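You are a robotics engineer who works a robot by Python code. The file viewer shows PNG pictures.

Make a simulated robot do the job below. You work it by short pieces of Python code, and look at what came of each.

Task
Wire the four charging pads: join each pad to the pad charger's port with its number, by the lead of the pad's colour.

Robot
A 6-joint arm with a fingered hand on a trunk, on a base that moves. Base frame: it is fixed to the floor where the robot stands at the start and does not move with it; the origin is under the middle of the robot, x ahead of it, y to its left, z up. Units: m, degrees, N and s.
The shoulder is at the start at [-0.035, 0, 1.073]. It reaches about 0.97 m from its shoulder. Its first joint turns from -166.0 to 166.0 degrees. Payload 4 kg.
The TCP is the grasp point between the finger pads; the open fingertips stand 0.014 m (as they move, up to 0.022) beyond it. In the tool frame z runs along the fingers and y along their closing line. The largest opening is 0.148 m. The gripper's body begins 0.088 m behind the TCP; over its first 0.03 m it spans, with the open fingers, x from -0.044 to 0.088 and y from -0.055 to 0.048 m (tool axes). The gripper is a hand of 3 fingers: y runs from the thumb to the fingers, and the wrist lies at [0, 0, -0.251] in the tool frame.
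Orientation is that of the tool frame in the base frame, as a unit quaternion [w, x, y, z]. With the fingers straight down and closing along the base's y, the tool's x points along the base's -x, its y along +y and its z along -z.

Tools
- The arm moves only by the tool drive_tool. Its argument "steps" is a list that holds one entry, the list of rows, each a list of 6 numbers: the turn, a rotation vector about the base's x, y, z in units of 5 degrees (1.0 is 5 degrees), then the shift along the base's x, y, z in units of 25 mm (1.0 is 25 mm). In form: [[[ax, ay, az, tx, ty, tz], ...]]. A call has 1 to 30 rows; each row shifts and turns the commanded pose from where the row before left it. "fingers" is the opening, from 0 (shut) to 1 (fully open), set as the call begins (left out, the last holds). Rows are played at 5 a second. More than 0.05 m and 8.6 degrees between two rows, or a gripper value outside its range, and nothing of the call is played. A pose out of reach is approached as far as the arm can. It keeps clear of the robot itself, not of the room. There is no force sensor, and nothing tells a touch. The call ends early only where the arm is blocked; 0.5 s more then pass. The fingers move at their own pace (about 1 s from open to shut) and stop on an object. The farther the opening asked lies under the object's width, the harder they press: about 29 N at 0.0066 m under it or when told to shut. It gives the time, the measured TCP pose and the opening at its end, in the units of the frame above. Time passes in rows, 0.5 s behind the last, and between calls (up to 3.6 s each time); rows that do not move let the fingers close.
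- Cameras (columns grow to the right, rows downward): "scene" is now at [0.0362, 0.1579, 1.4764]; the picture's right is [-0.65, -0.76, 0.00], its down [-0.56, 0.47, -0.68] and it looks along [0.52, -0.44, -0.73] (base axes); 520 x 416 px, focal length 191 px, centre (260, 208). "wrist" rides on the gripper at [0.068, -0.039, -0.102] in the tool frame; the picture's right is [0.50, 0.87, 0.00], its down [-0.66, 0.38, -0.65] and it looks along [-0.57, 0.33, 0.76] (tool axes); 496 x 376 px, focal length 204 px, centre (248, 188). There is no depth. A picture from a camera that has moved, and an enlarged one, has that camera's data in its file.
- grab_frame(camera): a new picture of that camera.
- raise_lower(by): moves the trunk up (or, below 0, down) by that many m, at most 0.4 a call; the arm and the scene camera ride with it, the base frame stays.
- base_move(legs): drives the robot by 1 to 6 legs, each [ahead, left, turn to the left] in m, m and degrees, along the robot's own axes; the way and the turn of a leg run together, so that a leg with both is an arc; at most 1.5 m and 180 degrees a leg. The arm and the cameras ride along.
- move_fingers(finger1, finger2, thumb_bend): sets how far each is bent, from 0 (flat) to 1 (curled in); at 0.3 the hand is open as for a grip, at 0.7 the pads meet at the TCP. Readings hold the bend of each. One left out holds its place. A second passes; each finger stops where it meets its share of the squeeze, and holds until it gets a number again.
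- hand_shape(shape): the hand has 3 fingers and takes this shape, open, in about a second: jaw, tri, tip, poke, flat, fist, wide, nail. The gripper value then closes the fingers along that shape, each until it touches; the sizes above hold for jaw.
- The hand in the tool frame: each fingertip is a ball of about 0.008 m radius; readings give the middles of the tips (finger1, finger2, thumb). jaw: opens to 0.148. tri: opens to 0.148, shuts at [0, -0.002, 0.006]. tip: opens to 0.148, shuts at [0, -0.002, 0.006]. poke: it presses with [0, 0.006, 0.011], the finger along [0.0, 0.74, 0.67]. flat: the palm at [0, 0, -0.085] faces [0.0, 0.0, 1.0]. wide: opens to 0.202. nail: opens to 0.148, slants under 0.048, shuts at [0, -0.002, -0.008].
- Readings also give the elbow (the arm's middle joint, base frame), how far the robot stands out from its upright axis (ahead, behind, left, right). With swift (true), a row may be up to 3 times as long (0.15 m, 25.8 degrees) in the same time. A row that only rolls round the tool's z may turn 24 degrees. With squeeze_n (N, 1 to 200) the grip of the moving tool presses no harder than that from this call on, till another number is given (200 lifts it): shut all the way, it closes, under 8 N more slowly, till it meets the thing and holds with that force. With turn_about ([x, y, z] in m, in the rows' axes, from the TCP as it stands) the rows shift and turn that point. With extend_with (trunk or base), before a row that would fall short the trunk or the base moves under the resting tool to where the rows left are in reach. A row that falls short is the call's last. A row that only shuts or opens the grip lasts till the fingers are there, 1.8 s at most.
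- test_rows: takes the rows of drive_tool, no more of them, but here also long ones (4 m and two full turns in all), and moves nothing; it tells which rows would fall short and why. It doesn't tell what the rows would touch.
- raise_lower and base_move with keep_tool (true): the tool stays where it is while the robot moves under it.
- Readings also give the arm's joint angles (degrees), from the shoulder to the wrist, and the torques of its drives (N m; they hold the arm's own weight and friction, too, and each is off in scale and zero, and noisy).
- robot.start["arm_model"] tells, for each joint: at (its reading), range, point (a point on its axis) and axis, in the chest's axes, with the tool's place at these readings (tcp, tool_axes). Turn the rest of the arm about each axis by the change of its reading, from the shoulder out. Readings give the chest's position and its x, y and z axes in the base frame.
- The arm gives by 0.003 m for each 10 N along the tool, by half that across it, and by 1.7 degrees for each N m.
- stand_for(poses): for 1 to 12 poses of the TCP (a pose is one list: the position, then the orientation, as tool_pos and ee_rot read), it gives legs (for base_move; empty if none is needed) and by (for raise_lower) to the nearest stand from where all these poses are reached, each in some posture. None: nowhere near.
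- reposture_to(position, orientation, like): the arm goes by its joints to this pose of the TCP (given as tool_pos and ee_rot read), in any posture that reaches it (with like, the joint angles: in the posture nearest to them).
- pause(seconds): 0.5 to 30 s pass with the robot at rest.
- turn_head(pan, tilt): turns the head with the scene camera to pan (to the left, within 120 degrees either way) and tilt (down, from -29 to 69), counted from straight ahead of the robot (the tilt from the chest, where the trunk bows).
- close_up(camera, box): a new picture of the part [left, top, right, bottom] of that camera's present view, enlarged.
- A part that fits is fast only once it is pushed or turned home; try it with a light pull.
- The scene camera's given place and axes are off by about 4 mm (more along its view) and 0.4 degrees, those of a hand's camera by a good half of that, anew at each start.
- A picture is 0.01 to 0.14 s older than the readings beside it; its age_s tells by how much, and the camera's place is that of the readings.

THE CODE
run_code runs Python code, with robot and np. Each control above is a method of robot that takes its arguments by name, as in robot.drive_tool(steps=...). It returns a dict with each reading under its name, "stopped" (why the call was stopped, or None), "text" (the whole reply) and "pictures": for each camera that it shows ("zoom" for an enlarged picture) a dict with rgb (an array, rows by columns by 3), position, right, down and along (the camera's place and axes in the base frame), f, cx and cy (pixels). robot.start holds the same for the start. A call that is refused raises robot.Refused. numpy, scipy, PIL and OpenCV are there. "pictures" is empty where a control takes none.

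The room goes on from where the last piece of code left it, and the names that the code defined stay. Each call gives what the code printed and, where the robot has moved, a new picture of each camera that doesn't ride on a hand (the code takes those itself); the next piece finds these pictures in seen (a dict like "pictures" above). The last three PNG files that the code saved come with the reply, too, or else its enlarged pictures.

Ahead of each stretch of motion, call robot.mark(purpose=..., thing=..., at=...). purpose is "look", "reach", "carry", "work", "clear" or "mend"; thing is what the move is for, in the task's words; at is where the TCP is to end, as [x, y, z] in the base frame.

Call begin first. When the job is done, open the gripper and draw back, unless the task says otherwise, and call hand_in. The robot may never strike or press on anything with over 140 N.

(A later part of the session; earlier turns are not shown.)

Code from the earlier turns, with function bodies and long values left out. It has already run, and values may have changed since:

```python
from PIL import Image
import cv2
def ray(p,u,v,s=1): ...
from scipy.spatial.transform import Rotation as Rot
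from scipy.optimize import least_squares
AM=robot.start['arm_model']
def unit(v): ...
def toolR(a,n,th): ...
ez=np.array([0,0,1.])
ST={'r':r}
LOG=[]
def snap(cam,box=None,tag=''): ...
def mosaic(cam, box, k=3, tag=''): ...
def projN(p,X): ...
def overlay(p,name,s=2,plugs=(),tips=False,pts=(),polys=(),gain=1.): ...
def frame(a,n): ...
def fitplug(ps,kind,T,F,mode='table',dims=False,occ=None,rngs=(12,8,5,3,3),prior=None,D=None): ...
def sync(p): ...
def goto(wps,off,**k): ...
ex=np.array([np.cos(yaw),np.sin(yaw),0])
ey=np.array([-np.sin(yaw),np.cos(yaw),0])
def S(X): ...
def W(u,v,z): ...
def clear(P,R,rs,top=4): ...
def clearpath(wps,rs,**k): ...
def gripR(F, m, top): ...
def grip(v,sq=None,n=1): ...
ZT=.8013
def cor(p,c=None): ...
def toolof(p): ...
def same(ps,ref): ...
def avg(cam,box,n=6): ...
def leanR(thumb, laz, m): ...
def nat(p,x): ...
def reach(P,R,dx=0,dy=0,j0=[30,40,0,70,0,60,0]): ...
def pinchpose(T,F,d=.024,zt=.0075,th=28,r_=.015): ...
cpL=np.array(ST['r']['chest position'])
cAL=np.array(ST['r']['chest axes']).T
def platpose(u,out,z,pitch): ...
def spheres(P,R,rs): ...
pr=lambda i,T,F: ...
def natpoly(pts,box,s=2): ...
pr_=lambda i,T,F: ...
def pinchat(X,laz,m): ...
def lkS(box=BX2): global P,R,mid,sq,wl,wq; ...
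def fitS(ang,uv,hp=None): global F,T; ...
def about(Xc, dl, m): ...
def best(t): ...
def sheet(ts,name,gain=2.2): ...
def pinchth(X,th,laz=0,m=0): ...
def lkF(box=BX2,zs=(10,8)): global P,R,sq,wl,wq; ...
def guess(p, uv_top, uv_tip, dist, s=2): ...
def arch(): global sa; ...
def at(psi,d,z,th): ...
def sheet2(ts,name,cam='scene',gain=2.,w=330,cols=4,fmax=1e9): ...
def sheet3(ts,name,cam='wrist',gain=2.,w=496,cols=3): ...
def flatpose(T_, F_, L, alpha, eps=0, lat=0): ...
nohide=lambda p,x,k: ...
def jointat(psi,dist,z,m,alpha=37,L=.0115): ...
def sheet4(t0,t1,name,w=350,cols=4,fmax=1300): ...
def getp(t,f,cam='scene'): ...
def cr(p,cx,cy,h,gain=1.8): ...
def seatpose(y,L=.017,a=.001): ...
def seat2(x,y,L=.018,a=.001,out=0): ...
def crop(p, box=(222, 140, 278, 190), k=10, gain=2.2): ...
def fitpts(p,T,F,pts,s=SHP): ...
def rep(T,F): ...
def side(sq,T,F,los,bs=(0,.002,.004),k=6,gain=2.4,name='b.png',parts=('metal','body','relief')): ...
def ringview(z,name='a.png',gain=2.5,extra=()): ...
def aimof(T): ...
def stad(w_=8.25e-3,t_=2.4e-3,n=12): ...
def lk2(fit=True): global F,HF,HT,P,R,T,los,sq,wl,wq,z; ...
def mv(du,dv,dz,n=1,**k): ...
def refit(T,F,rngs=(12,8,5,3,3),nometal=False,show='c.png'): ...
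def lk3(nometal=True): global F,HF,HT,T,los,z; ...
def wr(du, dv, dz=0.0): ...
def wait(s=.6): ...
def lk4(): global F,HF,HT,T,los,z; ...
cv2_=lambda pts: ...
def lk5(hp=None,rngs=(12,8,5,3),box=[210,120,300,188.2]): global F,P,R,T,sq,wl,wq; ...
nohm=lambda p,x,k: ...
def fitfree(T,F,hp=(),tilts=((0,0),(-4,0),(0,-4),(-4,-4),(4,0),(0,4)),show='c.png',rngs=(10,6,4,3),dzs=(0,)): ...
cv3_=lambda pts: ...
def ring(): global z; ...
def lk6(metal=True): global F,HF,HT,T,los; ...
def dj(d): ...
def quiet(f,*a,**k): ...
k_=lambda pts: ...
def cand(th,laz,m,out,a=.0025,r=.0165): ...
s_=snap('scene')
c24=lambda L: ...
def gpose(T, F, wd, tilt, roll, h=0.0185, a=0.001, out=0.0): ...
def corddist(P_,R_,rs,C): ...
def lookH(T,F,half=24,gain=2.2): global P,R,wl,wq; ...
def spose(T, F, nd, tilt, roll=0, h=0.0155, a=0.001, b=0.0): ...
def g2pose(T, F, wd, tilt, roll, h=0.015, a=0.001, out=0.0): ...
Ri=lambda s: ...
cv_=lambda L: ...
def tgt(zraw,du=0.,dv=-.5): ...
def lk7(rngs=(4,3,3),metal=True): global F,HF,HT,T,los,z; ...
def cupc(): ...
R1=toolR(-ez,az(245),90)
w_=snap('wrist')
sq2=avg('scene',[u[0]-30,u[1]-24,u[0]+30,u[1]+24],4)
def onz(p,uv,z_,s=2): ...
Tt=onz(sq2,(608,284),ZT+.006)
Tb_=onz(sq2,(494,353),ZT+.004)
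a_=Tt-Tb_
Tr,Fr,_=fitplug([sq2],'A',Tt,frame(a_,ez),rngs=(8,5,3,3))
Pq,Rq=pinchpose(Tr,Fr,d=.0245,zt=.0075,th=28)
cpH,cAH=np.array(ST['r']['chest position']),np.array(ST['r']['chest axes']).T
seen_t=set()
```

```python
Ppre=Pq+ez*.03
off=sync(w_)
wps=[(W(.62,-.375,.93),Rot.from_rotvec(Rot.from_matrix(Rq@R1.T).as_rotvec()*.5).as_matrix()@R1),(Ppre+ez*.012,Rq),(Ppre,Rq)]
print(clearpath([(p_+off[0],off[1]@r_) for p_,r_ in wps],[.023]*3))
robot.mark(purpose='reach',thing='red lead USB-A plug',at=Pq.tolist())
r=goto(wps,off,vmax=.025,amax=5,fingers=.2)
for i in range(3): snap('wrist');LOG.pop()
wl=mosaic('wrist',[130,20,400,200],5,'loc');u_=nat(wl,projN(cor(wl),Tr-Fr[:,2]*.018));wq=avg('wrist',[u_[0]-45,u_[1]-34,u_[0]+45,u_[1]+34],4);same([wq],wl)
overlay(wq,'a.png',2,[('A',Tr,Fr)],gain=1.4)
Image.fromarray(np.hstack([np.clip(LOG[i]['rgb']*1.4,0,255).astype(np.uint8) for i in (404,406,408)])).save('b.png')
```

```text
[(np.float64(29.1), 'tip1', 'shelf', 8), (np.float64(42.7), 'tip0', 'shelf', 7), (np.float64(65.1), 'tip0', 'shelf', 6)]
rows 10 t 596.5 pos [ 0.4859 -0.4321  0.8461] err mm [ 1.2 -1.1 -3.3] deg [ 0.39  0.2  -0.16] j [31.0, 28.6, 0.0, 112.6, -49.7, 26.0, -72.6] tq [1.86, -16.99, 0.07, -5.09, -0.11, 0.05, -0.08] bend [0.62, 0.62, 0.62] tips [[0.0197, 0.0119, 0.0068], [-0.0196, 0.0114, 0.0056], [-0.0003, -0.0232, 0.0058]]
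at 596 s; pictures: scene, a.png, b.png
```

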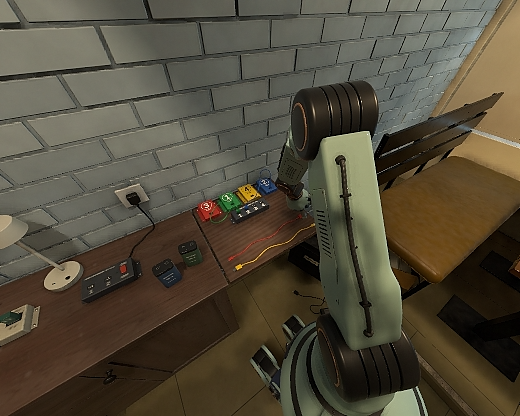

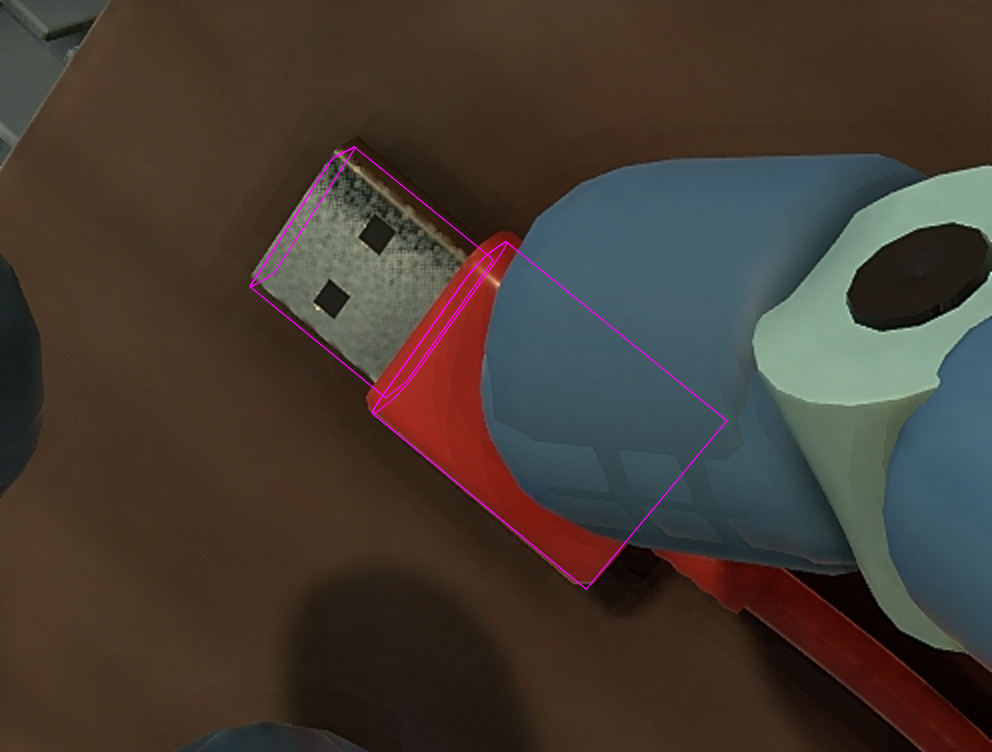

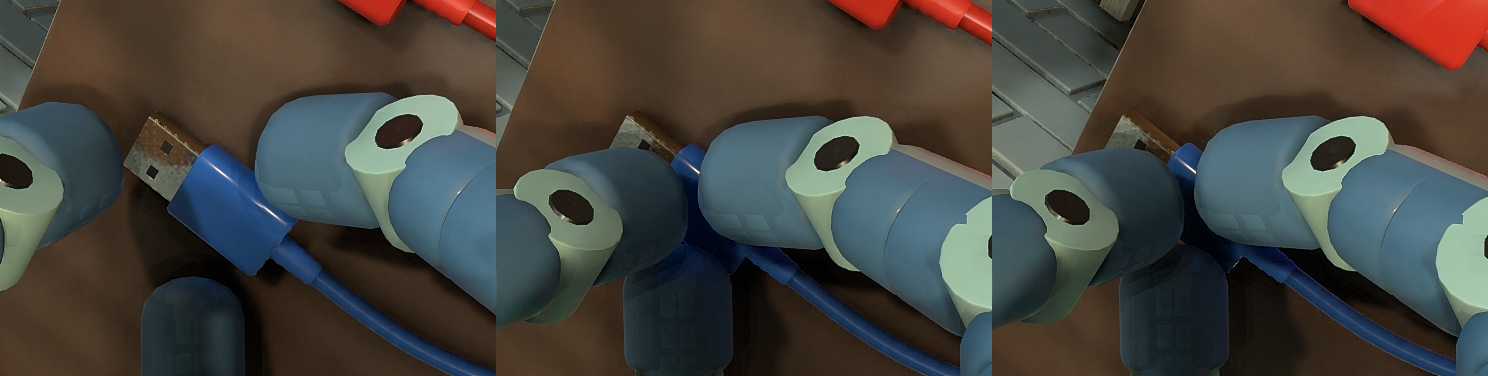

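```python
off=sync(wl)
r=goto([(Pq+ez*.0035-ex*.0004,Rq)],off,vmax=.01,amax=4,fingers=.17)
p=snap('wrist');P,R=toolof(p);print(S(P),S(Pq))
r=mv(*(S(Pq-ex*.0004-P)*1000),2,fingers=.13)
r=grip(.06,8,4)
u_=nat(wl,projN(cor(snap('wrist')),Tr-Fr[:,2]*.018));wq=avg('wrist',[u_[0]-60,u_[1]-45,u_[0]+60,u_[1]+45],3);P,R=toolof(wq);print(S(P))
overlay(wq,'a.png',2,[('A',Tr,Fr)],gain=1.4)
```

```text
rows 3 t 597.5 pos [ 0.4854 -0.43    0.8211] err mm [ 1.   0.3 -2.5] deg [ 0.23 -0.13 -0.04] j [30.5, 31.6, 0.0, 113.0, -56.7, 24.0, -64.4] tq [2.38, -18.1, 0.29, -4.29, -0.25, 0.09, -0.04] bend [0.63, 0.63, 0.63] tips [[0.0178, 0.0101, 0.0062], [-0.0179, 0.0107, 0.0063], [0.0006, -0.0212, 0.0061]]
[ 0.5374 -0.3625  0.8211] [ 0.5382 -0.3647  0.8176]
None t 598.3 [0.4859, -0.4328, 0.8187] tq [2.34, -17.63, 0.49, -4.82, -0.25, 0.14, 0.01] tips [[0.0155, 0.0086, 0.005], [-0.0137, 0.007, 0.0051], [-0.0001, -0.0147, 0.0036]]
None t 604.0 pos [0.4857, -0.4333, 0.8171] width 0.0167 bend [0.68, 0.7, 0.66] tips [[0.0129, 0.0046, 0.0035], [-0.0103, 0.0018, 0.0029], [-0.0001, -0.0095, 0.0015]] tq [2.14, -16.96, 0.0, -4.6, -0.17, -0.08, 0.04]
[ 0.5379 -0.3652  0.8186]
at 604 s; pictures: scene, a.png
```

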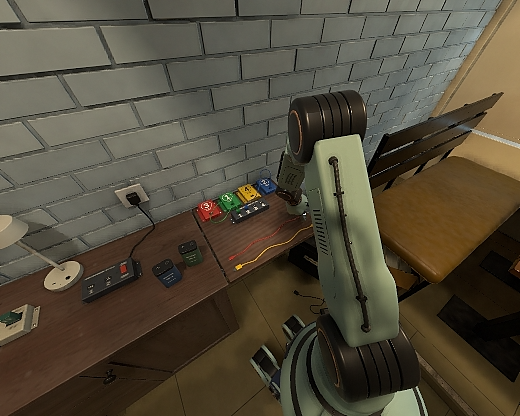

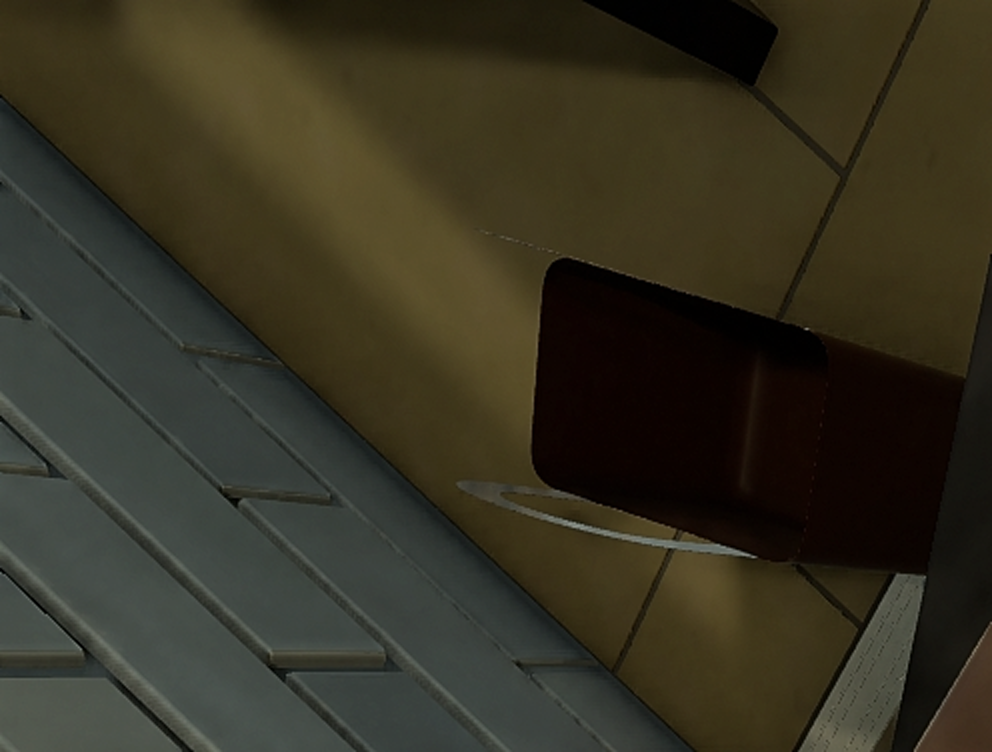

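```python
wq=avg('wrist',[185,120,315,218],3);P,R=toolof(wq);print(S(P),[S(P+R@t).round(4) for t in wq['tips']])
overlay(wq,'a.png',2,[('A',Tr,Fr)],gain=1.4);print(LOG[406]['tips'])
```

```text
[ 0.5379 -0.3652  0.8186] [array([ 0.5249, -0.3638,  0.8134]), array([ 0.5482, -0.3642,  0.8152]), array([ 0.5387, -0.3743,  0.8218])]
[[ 0.012   0.0045  0.0049]
 [-0.0121  0.0045  0.0038]
 [ 0.0003 -0.01    0.0024]]
at 606 s; pictures: a.png
```

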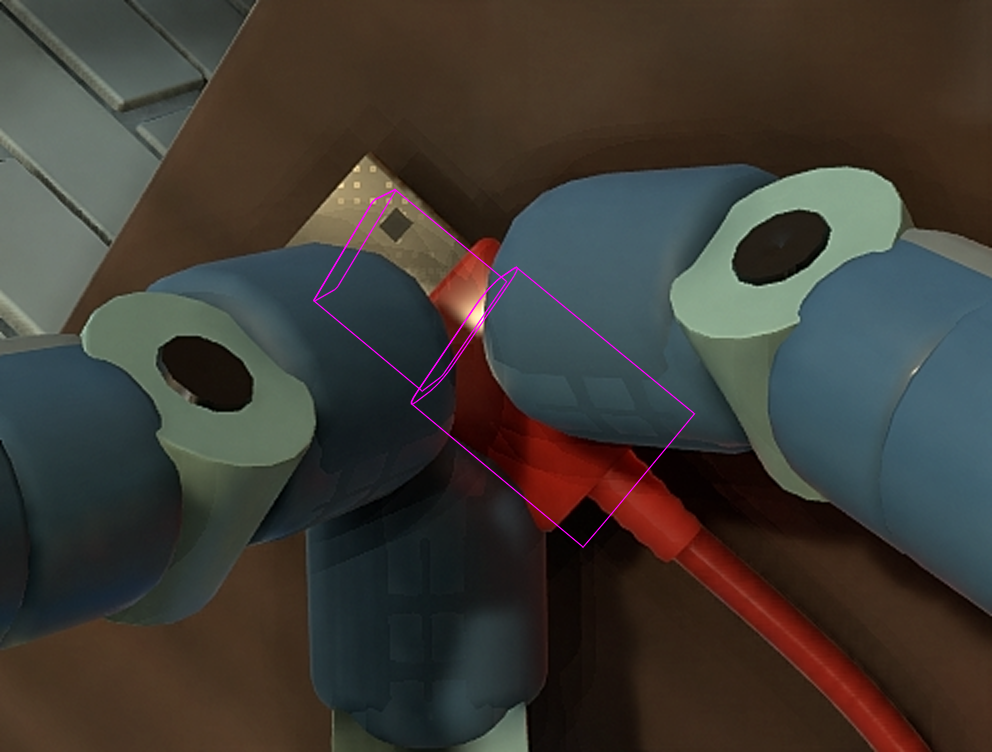

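```python
Tq=Tr+Fr[:,2]*.003+ez*.002;HT=R.T@(Tq-P);HF=R.T@Fr
off=sync(wq)
wpsD=[platpose(.55,-.012,.014,0),platpose(.562,.022,.012,8),platpose(.57,.039,-.008,28),platpose(.573,.045,-.035,46),platpose(.573,.044,-.060,58)]
for p_,r_ in wpsD: print(S(p_).round(3),clear(p_,r_,[.014,.014,.011],2),clear(p_,r_,[.024]*3,1),reach(p_,r_,j0=[45,40,0,70,0,60,-120]))
robot.mark(purpose='carry',thing='red lead USB-A plug over the shelf edge, for a grip from behind',at=wpsD[-1][0].tolist())
r=goto([(P+ez*.008-ey*.004,R),wpsD[0]],off,vmax=.008,amax=3)
wq=avg('wrist',[185,120,315,218],3);P,R=toolof(wq)
overlay(wq,'a.png',2,[('A',P+R@HT,R@HF)],gain=1.4)
```

```text
[ 0.55  -0.394  0.827] [(np.float64(9.7), 'tip0', 'shelf'), (np.float64(9.7), 'tip1', 'shelf')] [(np.float64(6.3), 'tip0', 'shelf')] ([33.0, 34.0, 0.0, 107.0, -48.0, 27.0, -72.0], np.float64(0.0))
[ 0.562 -0.43   0.825] [(np.float64(16.8), 'cap0', 'shelf'), (np.float64(16.8), 'cap1', 'shelf')] [(np.float64(12.7), 'cap0', 'shelf')] ([39.0, 37.0, 0.0, 97.0, -23.0, 29.0, -101.0], np.float64(0.0))
[ 0.57  -0.451  0.803] [(np.float64(22.9), 'dj0', 'shelf'), (np.float64(22.9), 'dj1', 'shelf')] [(np.float64(18.9), 'dj1', 'shelf')] ([47.0, 47.0, 0.0, 80.0, 10.0, 47.0, -136.0], np.float64(0.0))
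[ 0.573 -0.459  0.773] [(np.float64(33.0), 'dj0', 'shelf'), (np.float64(33.0), 'dj1', 'shelf')] [(np.float64(29.0), 'dj0', 'shelf')] ([53.0, 61.0, 0.0, 59.0, 22.0, 69.0, -146.0], np.float64(0.0))
[ 0.573 -0.46   0.746] [(np.float64(38.5), 'dj0', 'shelf'), (np.float64(38.5), 'dj1', 'shelf')] [(np.float64(34.4), 'dj1', 'shelf')] ([55.0, 75.0, 0.0, 38.0, 27.0, 86.0, -146.0], np.float64(0.0))
rows 5 t 607.7 pos [ 0.493  -0.4652  0.8289] err mm [ 0.7 -2.2  0.6] deg [ 0.42 -0.23  0.2 ] j [33.1, 34.0, 0.0, 106.4, -47.6, 27.1, -72.6] tq [2.74, -18.48, 0.17, -4.81, -0.23, -0.02, 0.01] bend [0.68, 0.71, 0.66] tips [[0.0121, 0.0048, 0.0049], [-0.009, 0.0011, 0.0026], [-0.0001, -0.0095, 0.0015]]
at 608 s; pictures: scene, a.png
```

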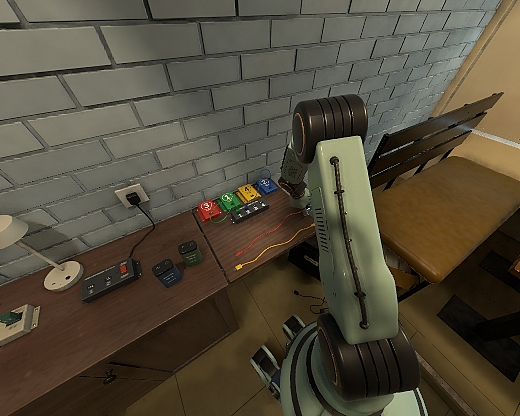

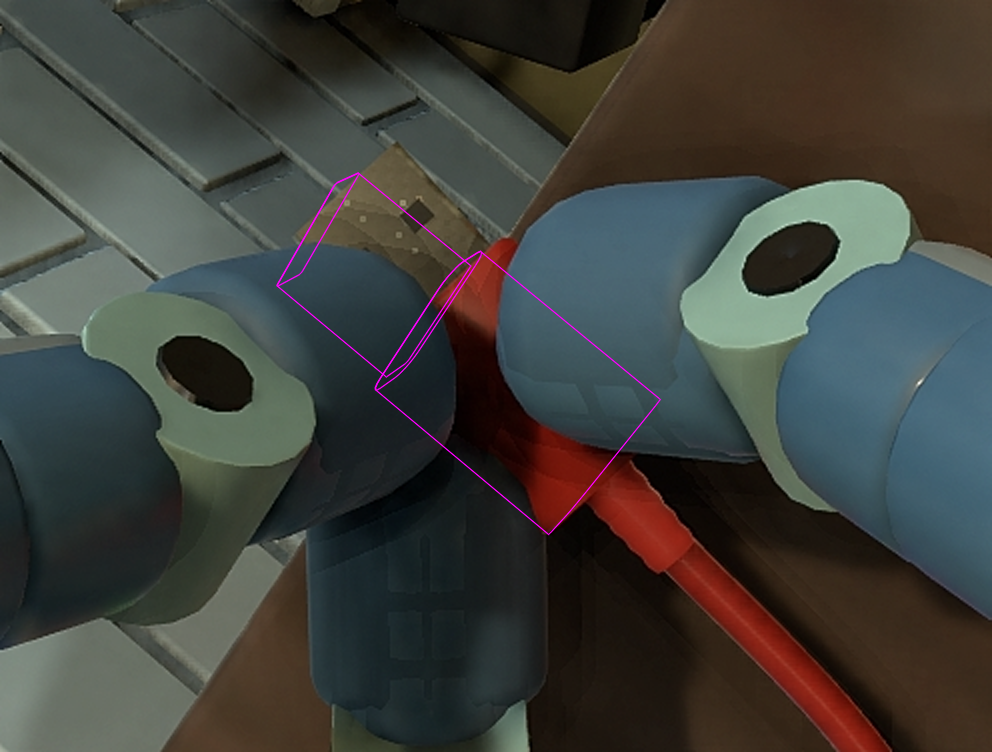

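```python
r=goto(wpsD[1:],off,vmax=.01,amax=5)
wq=avg('wrist',[150,90,350,242],3);P,R=toolof(wq)
overlay(wq,'a.png',2,[('A',P+R@HT,R@HF)],gain=1.6)
w_=snap('wrist');Image.fromarray(cv2.resize(np.clip(w_['rgb']*1.3,0,255).astype(np.uint8),None,fx=2,fy=2,interpolation=cv2.INTER_CUBIC)).save('c.png')
u=projN(cor(s_),W(.55,-.27,ZT));sq3=avg('scene',[u[0]-60,u[1]-48,u[0]+60,u[1]+48],2);Image.fromarray(cv2.resize(np.clip(sq3['rgb']*1.4,0,255).astype(np.uint8),None,fx=2,fy=2,interpolation=cv2.INTER_CUBIC)).save('b.png')
```

```text
rows 15 t 611.2 pos [ 0.5073 -0.5326  0.7472] err mm [ 0.9 -2.  -0.6] deg [ 0.48 -0.   -0.18] j [54.8, 75.6, 0.0, 36.8, 27.8, 86.6, -145.8] tq [3.78, -25.73, 0.23, -6.39, 0.2, 0.24, -0.05] bend [0.68, 0.71, 0.66] tips [[0.0127, 0.0063, 0.0048], [-0.009, 0.0011, 0.0026], [-0.0001, -0.0095, 0.0015]]
at 611 s; pictures: scene, a.png, c.png, b.png
```

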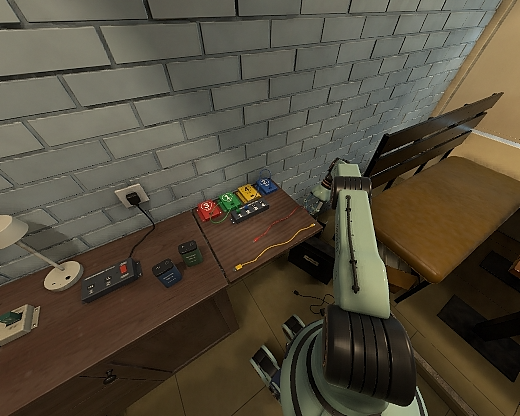

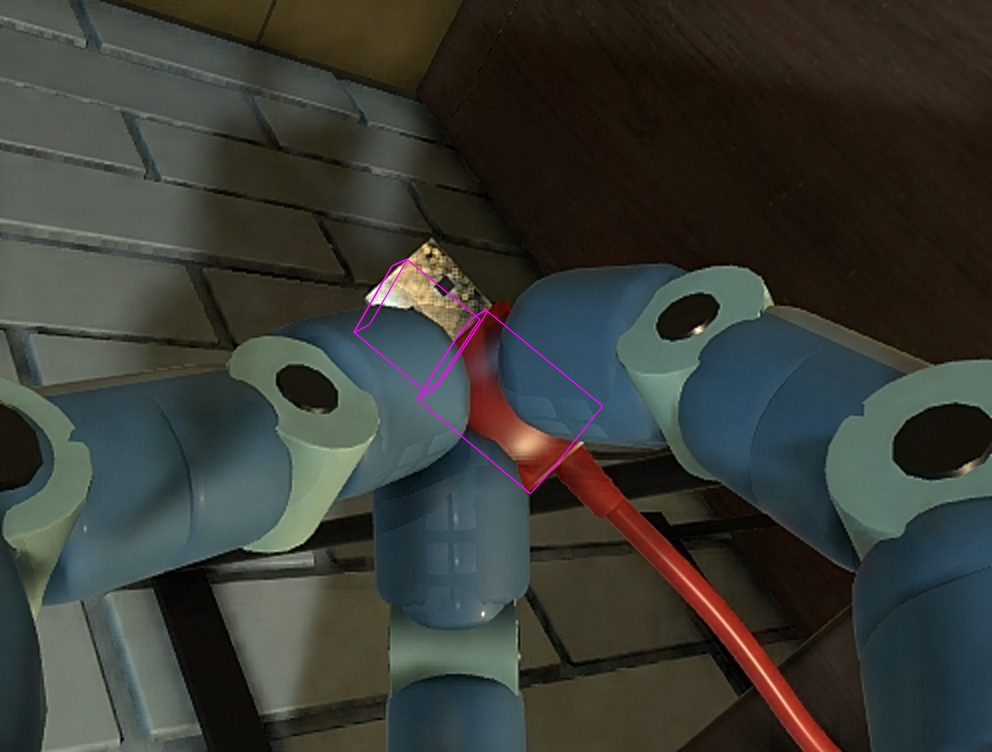

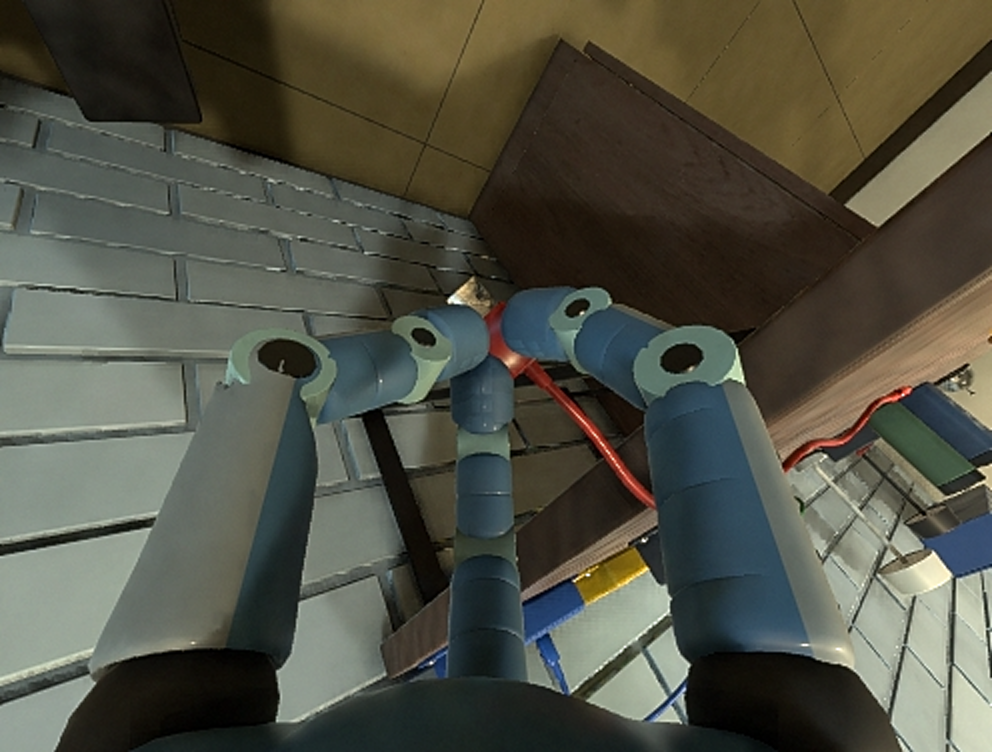

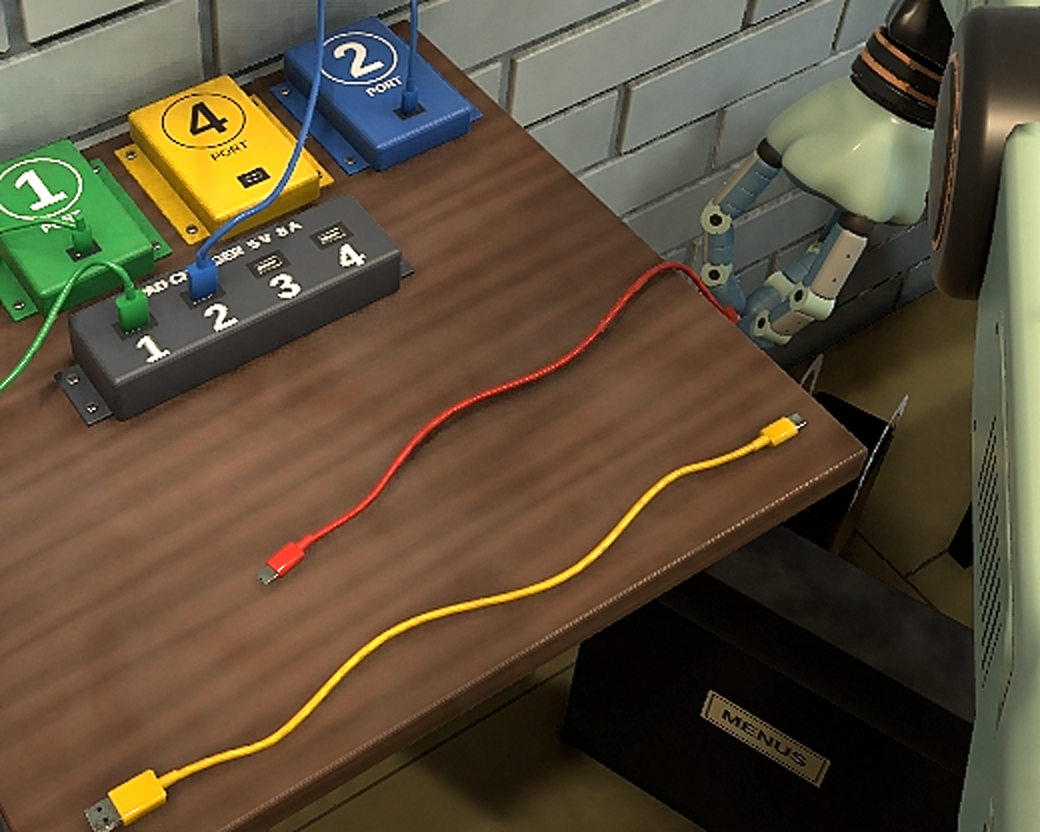

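```python
robot.mark(purpose='reach',thing='red lead USB-A plug, grip from behind',at=W(.573,-.447,.75).tolist())
r=grip(.26,6,4)
r=robot.pause(seconds=1.0);ST['r']=r
for i in range(3): snap('wrist');LOG.pop()
wq=avg('wrist',[190,110,350,231],4);P,R=toolof(wq)
overlay(wq,'a.png',2,[('A',P+R@HT,R@HF)],gain=1.8)
sq3=avg('scene',[u[0]-60,u[1]-48,u[0]+60,u[1]+48],2);Image.fromarray(cv2.resize(np.clip(sq3['rgb']*1.4,0,255).astype(np.uint8),None,fx=2,fy=2,interpolation=cv2.INTER_CUBIC)).save('b.png')
```

```text
None t 612.7 pos [0.5073, -0.5323, 0.7472] width 0.0385 bend [0.6, 0.6, 0.59] tips [[0.0225, 0.014, 0.0059], [-0.0242, 0.0144, 0.0065], [-0.0004, -0.0267, 0.0059]] tq [4.25, -25.04, 0.13, -6.66, 0.26, 0.35, 0.04]
at 614 s; pictures: scene, a.png, b.png
```

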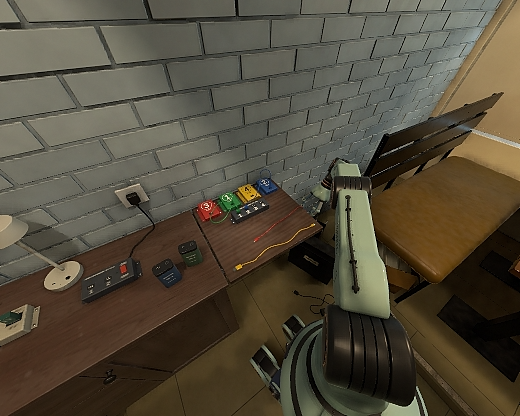

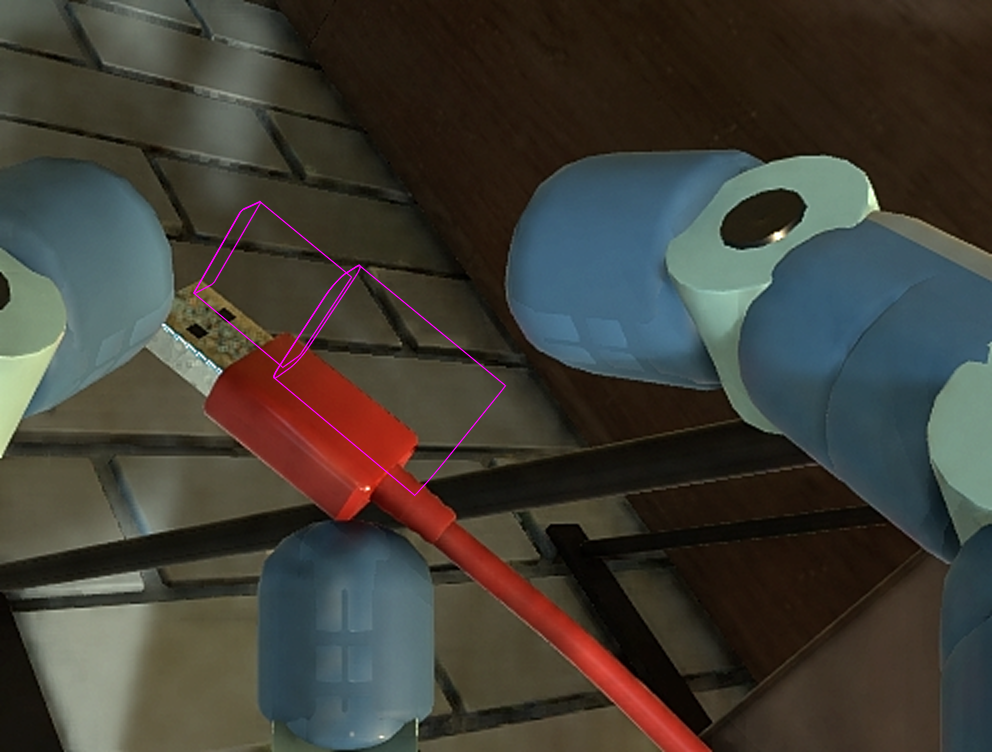

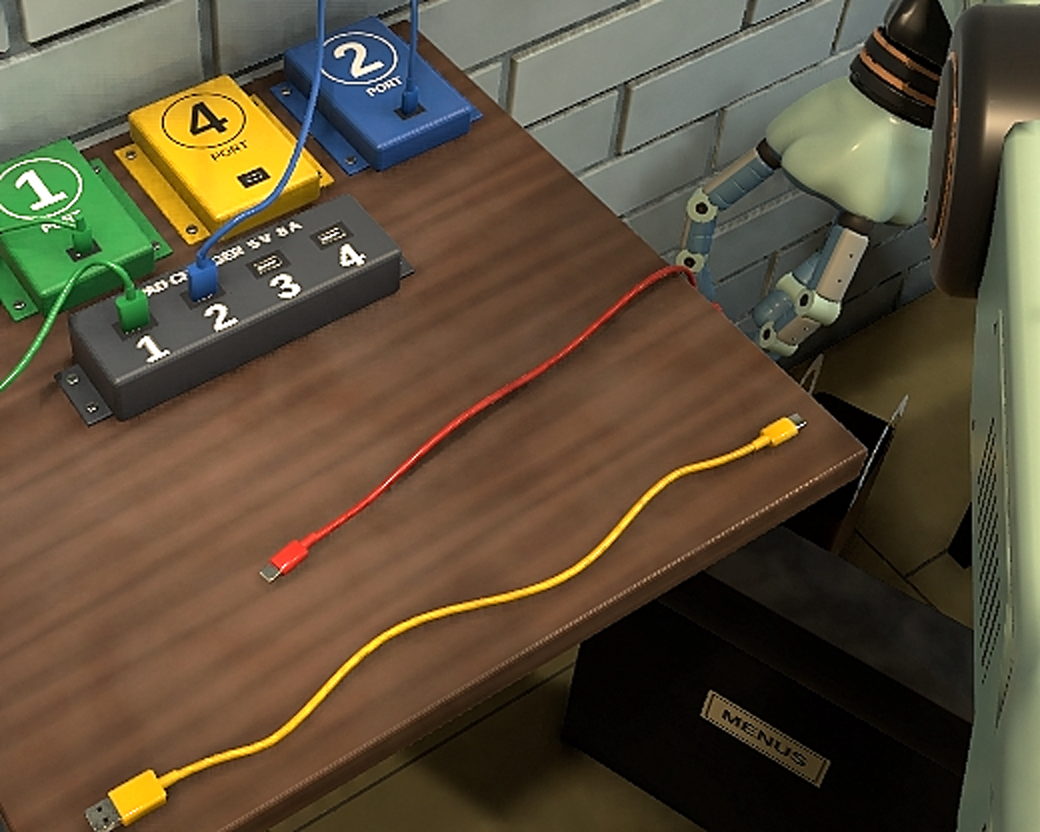

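```python
def pnp(p,T,F,obj,uv,s=2):
    c=cor(p);obj=np.array(obj)*.001;uv=np.array(uv)/s
    def un(x): return T+x[:3]*.001,Rot.from_rotvec(x[3:]*.05).as_matrix()@F
    def f(x):
        T_,F_=un(x);return np.r_[(projN(c,T_+obj@F_.T)-uv).ravel(),x*.01]
    so=least_squares(f,np.zeros(6));print('pnp rms',so.fun[:-6].std().round(2));return un(so.x)
Tg=P+R@HT+ey*.01;Fg=frame(unit(-ey*.4-ez*.9),-ex*.8-ey*.5)
sgn=np.sign(Fg[:,0]@-ey)
T,F=pnp(wq,Tg,Fg,[(-5.9*sgn,2.2,0),(5.9*sgn,2.2,0),(5.9*sgn,-2.2,0),(-7*sgn,3.3,-12.7),(7*sgn,3.3,-12.7),(7*sgn,-3.3,-12.7),(-7*sgn,3.3,-32.6),(7*sgn,3.3,-32.6),(7*sgn,-3.3,-32.6)],[(195,283),(163,325),(146,347),(285,334),(222,372),(205,408),(417,440),(370,490),(340,519)])
T,F,_=fitplug([wq],'A',T,F,mode='free',rngs=(4,3,3))
print(S(T).round(4),'axis',S(F[:,2]).round(3),'dark',S(F[:,1]).round(3),'wide',S(F[:,0]).round(3))
overlay(wq,'a.png',2,[('A',T,F)],gain=1.8)
```

```text
pnp rms 3.26
fit [ 0.5235 -0.5317  0.7114] a [-0.0254 -0.5057 -0.8623] n [-0.9997  0.0098  0.0238] med res 0.26 n 112 
[ 0.5897 -0.4572  0.7114] axis [ 0.042 -0.505 -0.862] dark [-0.992 -0.124  0.024] wide [ 0.118 -0.854  0.506]
at 614 s; pictures: a.png
```

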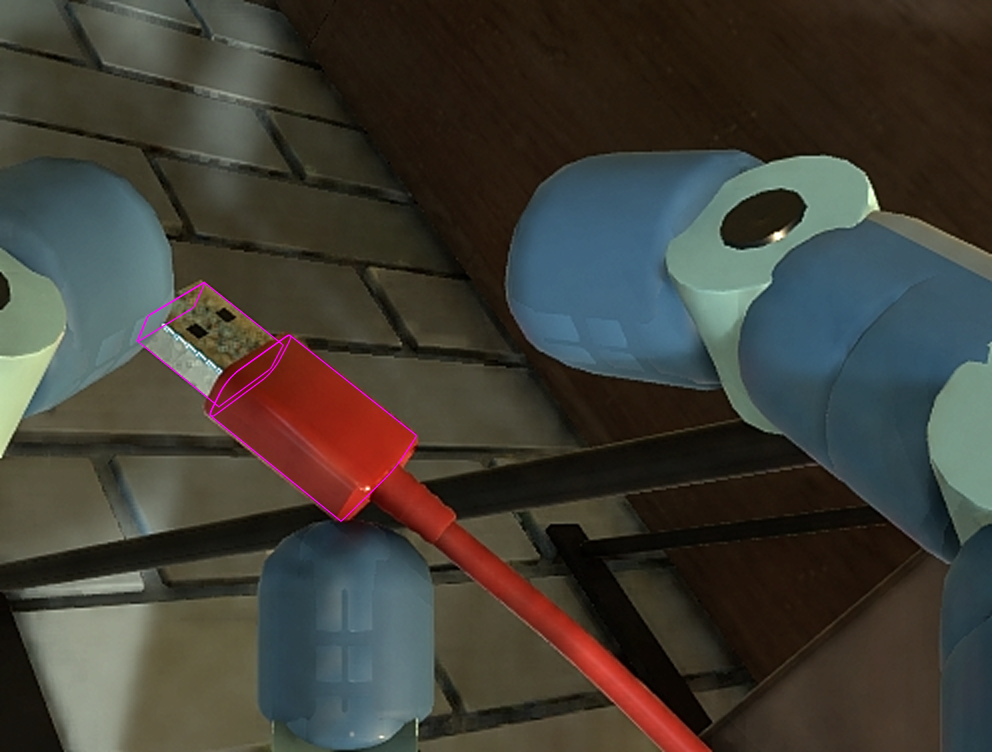

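```python
Tra,Fra=T.copy(),F.copy()
G=T-F[:,2]*.024
Ra=leanR(277,272,9);Pa=G-Ra@np.array([0,.006,.006])
Pb=Pa-ez*.033+ey*.002
print(S(P),S(Pa),S(Pb))
for p_ in (Pa,Pb): print(clear(p_,Ra,[.024]*3,3),reach(p_,Ra,j0=[45,40,0,70,0,60,-120]))
def plugdist(P_,R_,rs,T,F):
    out=[]
    for n,c,r_ in spheres(P_,R_,rs):
        q=F.T@(c-T);d1=np.linalg.norm(np.maximum(np.abs(q-[0,0,-.0226])-[.0075,.00375,.01],0));d2=np.linalg.norm(np.maximum(np.abs(q-[0,0,-.0063])-[.006,.0022,.0063],0));d3=np.linalg.norm(np.maximum(np.abs(q-[0,0,-.045])-[0,0,.0125],0))-.0025
        out.append((round((min(d1,d2,d3)-r_)*1000,1),n))
    return sorted(out)[:3]
for s_i in np.linspace(0,1,5):
    Ri=Rot.from_rotvec(Rot.from_matrix(Ra@R.T).as_rotvec()*s_i).as_matrix()@R;print(plugdist(P+(Pa-P)*s_i,Ri,[.027]*3,T,F))
```

```text
[ 0.5721 -0.4601  0.7465] [ 0.5894 -0.4519  0.7371] [ 0.5894 -0.4499  0.7041]
[(np.float64(12.6), 'mj1', 'shelf'), (np.float64(16.6), 'l1', 'shelf'), (np.float64(22.6), 'mj0', 'shelf')] ([48.0, 60.0, 0.0, 64.0, 17.0, 56.0, -148.0], np.float64(0.0))
[(np.float64(14.8), 'bump', 'shelf'), (np.float64(19.9), 'pl1', 'shelf'), (np.float64(20.6), 'lobe1', 'shelf')] ([48.0, 64.0, 0.0, 63.0, 17.0, 54.0, -148.0], np.float64(0.0))
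[(np.float64(-1.9), 'tip1'), (np.float64(5.8), 'cap1'), (np.float64(13.9), 'dj1')]
[(np.float64(0.7), 'tip1'), (np.float64(5.8), 'cap1'), (np.float64(12.6), 'dj1')]
[(np.float64(4.6), 'tip1'), (np.float64(8.0), 'cap1'), (np.float64(12.8), 'dj1')]
[(np.float64(8.9), 'tip1'), (np.float64(11.3), 'cap1'), (np.float64(12.2), 'tip2')]
[(np.float64(11.8), 'tip2'), (np.float64(13.0), 'tip0'), (np.float64(13.1), 'tip1')]
at 614 s; pictures: none, as the robot has not moved
```

```python
Ra=leanR(275,272,5);Pa=G-Ra@np.array([0,.006,.006])+ex*.002
off=sync(wq)
r=goto([(Pa,Ra)],off,vmax=.008,amax=5)
r=robot.pause(seconds=.5);ST['r']=r
def lookA2(T,F,box=[195,115,325,213],gain=1.8):
    global wq,P,R
    for i in range(3): snap('wrist');LOG.pop()
    wq=avg('wrist',box,4);P,R=toolof(wq);overlay(wq,'a.png',2,[('A',T,F)],gain=gain)
lookA2(T,F)
```

```text
rows 6 t 615.4 pos [ 0.5274 -0.5266  0.7387] err mm [ 0.9 -1.9 -0.2] deg [ 0.3  -0.14 -0.25] j [46.9, 58.6, 0.0, 67.5, 14.2, 51.4, -143.2] tq [3.81, -23.79, 0.29, -6.15, 0.01, 0.07, 0.02] bend [0.6, 0.59, 0.59] tips [[0.0225, 0.014, 0.0059], [-0.0242, 0.0144, 0.0065], [-0.0004, -0.0267, 0.0059]]
at 616 s; pictures: scene, a.png
```

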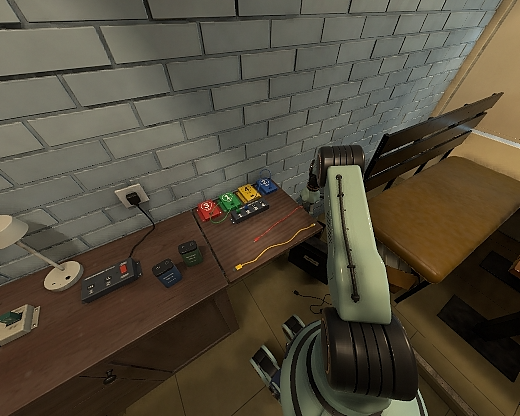

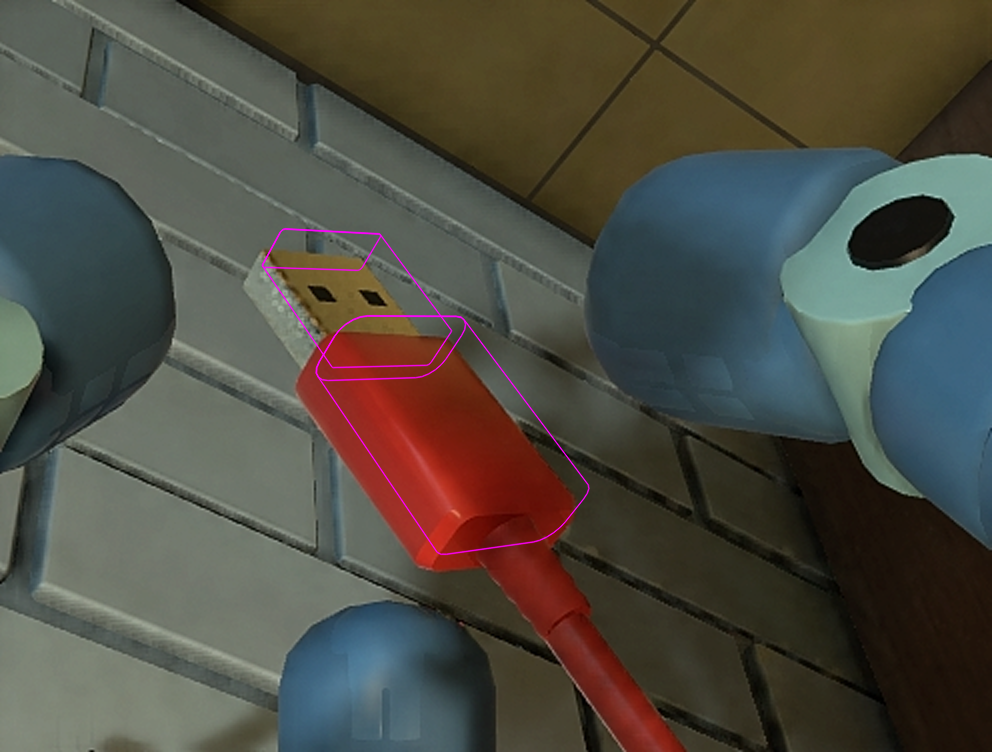

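```python
def refA(T,F,obj=None,uv=None):
    if obj is not None: T,F=pnp(wq,T,F,obj,uv)
    T,F,_=quiet(lambda:fitplug([wq],'A',T,F,mode='free',rngs=(5,3,3)))
    print(S(T).round(4),'axis',S(F[:,2]).round(3),'n',S(F[:,1]).round(3),'tips',[(F.T@(P+R@t_-T)*1000).round(1).tolist() for t_ in wq['tips']])
    overlay(wq,'c.png',2,[('A',T,F)],gain=1.8);return T,F
T,F=refA(T+ex*.0025-ey*.0005,F)
G=T-F[:,2]*.024;d=S(G-R@np.array([0,.006,.006])-P)*1000;print(d)
r=mv(d[0],d[1],d[2],3,fingers=.035,squeeze_n=3)
r=grip(.035,3,3)
r=mv(0,2,-33,8)
w_=avg('wrist',[195,115,325,213],2);overlay(w_,'b.png',2,gain=1.8)
r=grip(.22,3,4)
r=robot.pause(seconds=.8);ST['r']=r
T=T-ez*.034+ey*.007;F=frame(unit(-ey*.2-ez),F[:,1])
lookA2(T,F)
```

```text
fit [ 0.5245 -0.5332  0.7149] a [ 0.0332 -0.4749 -0.8794] n [-0.9988  0.0147 -0.0457] med res 0.2 n 172 
[ 0.5908 -0.4585  0.7149] axis [ 0.096 -0.466 -0.879] n [-0.992 -0.118 -0.046] tips [[-10.8, 19.7, -27.8], [-11.0, -26.9, -25.2], [23.4, -1.7, -4.3]]
[-2.3079 -2.9561  3.3446]
None t 616.9 [0.5258, -0.53, 0.7421] tq [3.52, -23.62, 0.22, -6.04, 0.06, 0.01, -0.01] tips [[0.0101, 0.0063, 0.0059], [-0.0113, 0.0055, 0.0056], [0.0003, -0.0108, 0.005]]
None t 617.6 pos [0.5258, -0.53, 0.7421] width 0.009 bend [0.69, 0.68, 0.68] tips [[0.0096, 0.0046, 0.0058], [-0.0112, 0.0049, 0.0052], [0.0003, -0.0108, 0.005]] tq [3.44, -23.65, 0.17, -6.3, 0.03, -0.05, 0.01]
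None t 619.7 [0.5257, -0.526, 0.7073] tq [3.42, -23.13, 0.34, -6.17, -0.04, 0.03, 0.04] tips [[0.0096, 0.0046, 0.0058], [-0.0101, 0.0057, 0.005], [0.0003, -0.0108, 0.005]]
None t 621.4 pos [0.5258, -0.526, 0.7073] width 0.0334 bend [0.61, 0.61, 0.61] tips [[0.021, 0.0121, 0.0063], [-0.0207, 0.012, 0.006], [0.0004, -0.023, 0.005]] tq [3.9, -23.94, 0.02, -6.16, 0.06, -0.08, -0.01]
at 622 s; pictures: scene, c.png, b.png, a.png
```

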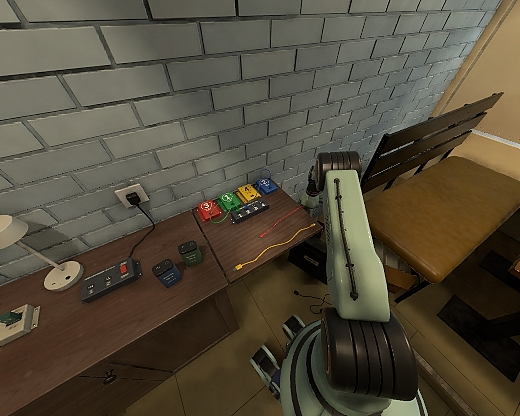

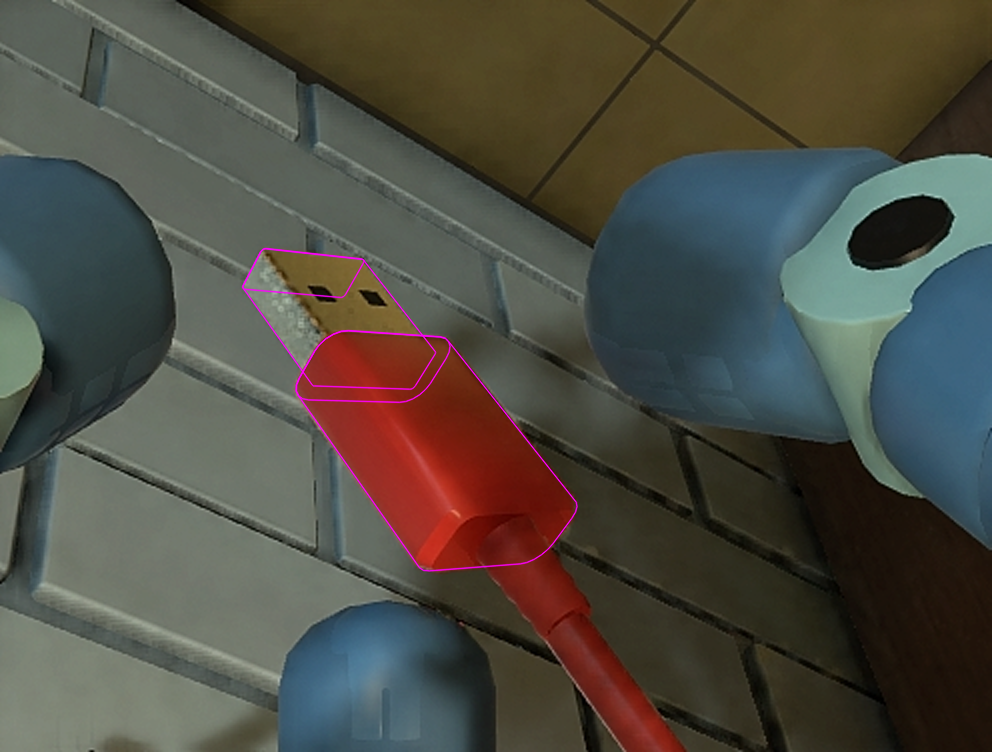

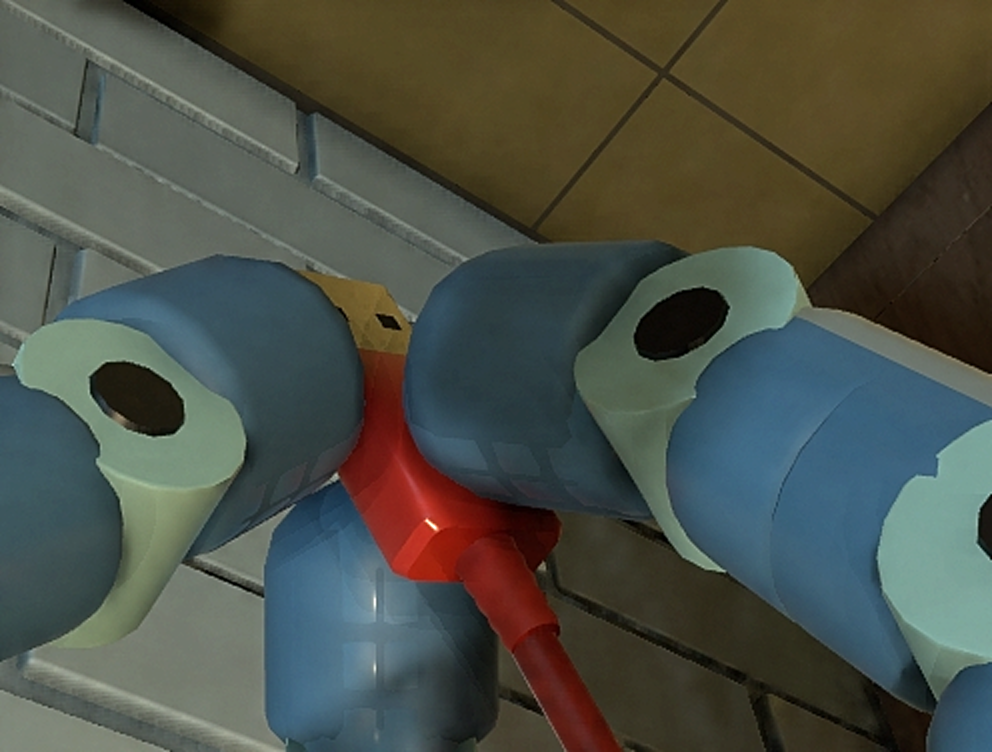

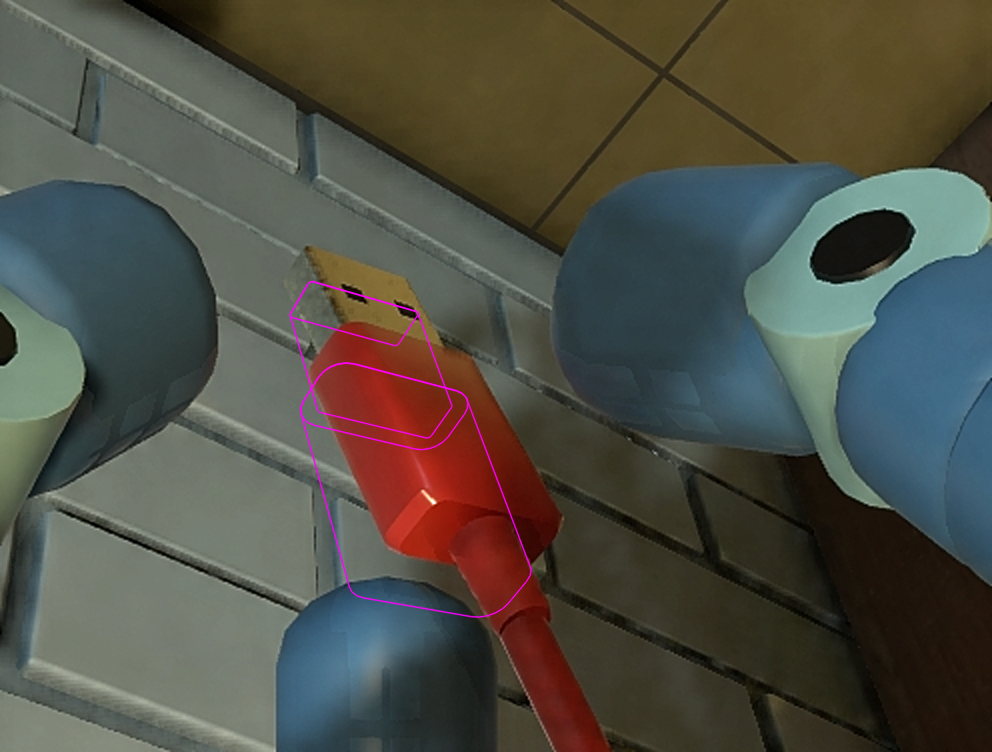

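```python
sgn=np.sign(F[:,0]@-ey)
OBJ=lambda sgn:[(-5.9*sgn,2.2,0),(5.9*sgn,2.2,0),(5.9*sgn,-2.2,0),(-7*sgn,3.3,-12.7),(7*sgn,3.3,-12.7),(7*sgn,-3.3,-12.7),(-7*sgn,3.3,-32.6),(7*sgn,3.3,-32.6),(7*sgn,-3.3,-32.6)]
T,F=refA(T,F,OBJ(sgn),[(405,277),(307,246),(284,285),(468,353),(347,323),(310,372),(560,512),(425,490),(388,543)])
for m in (12,15,18,21):
    R_=gripR(F,m,-ey) if False else toolR(F[:,2],F[:,0]*sgn,90-m);P_=T-F[:,2]*.0235-R_@np.array([0,.005,.0055])
    print(m,S(P_).round(4),S(R_[:,2]).round(2),clear(P_,R_,[.02]*3,2))
```

```text
pnp rms 1.28
fit [ 0.5225 -0.5285  0.6808] a [ 0.0387 -0.2775 -0.9599] n [-0.9948  0.0798 -0.0632] med res 0.17 n 155 
[ 0.5882 -0.4541  0.6808] axis [ 0.075 -0.27  -0.96 ] n [-0.997 -0.053 -0.063] tips [[-8.2, 19.5, -25.2], [-9.9, -22.1, -23.6], [24.1, -2.0, -12.9]]
12 [ 0.5864 -0.4524  0.7092] [ 0.07 -0.06 -1.  ] [(np.float64(-4.1), 'bump', 'shelf'), (np.float64(3.7), 'lobe1', 'shelf')]
15 [ 0.5864 -0.4527  0.7089] [ 0.06 -0.01 -1.  ] [(np.float64(1.3), 'bump', 'shelf'), (np.float64(9.2), 'lobe1', 'shelf')]
18 [ 0.5864 -0.453   0.7087] [ 0.06  0.04 -1.  ] [(np.float64(6.8), 'bump', 'shelf'), (np.float64(14.7), 'lobe1', 'shelf')]
21 [ 0.5864 -0.4533  0.7084] [ 0.06  0.09 -0.99] [(np.float64(12.5), 'bump', 'shelf'), (np.float64(20.2), 'lobe1', 'shelf')]
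at 622 s; pictures: c.png
```

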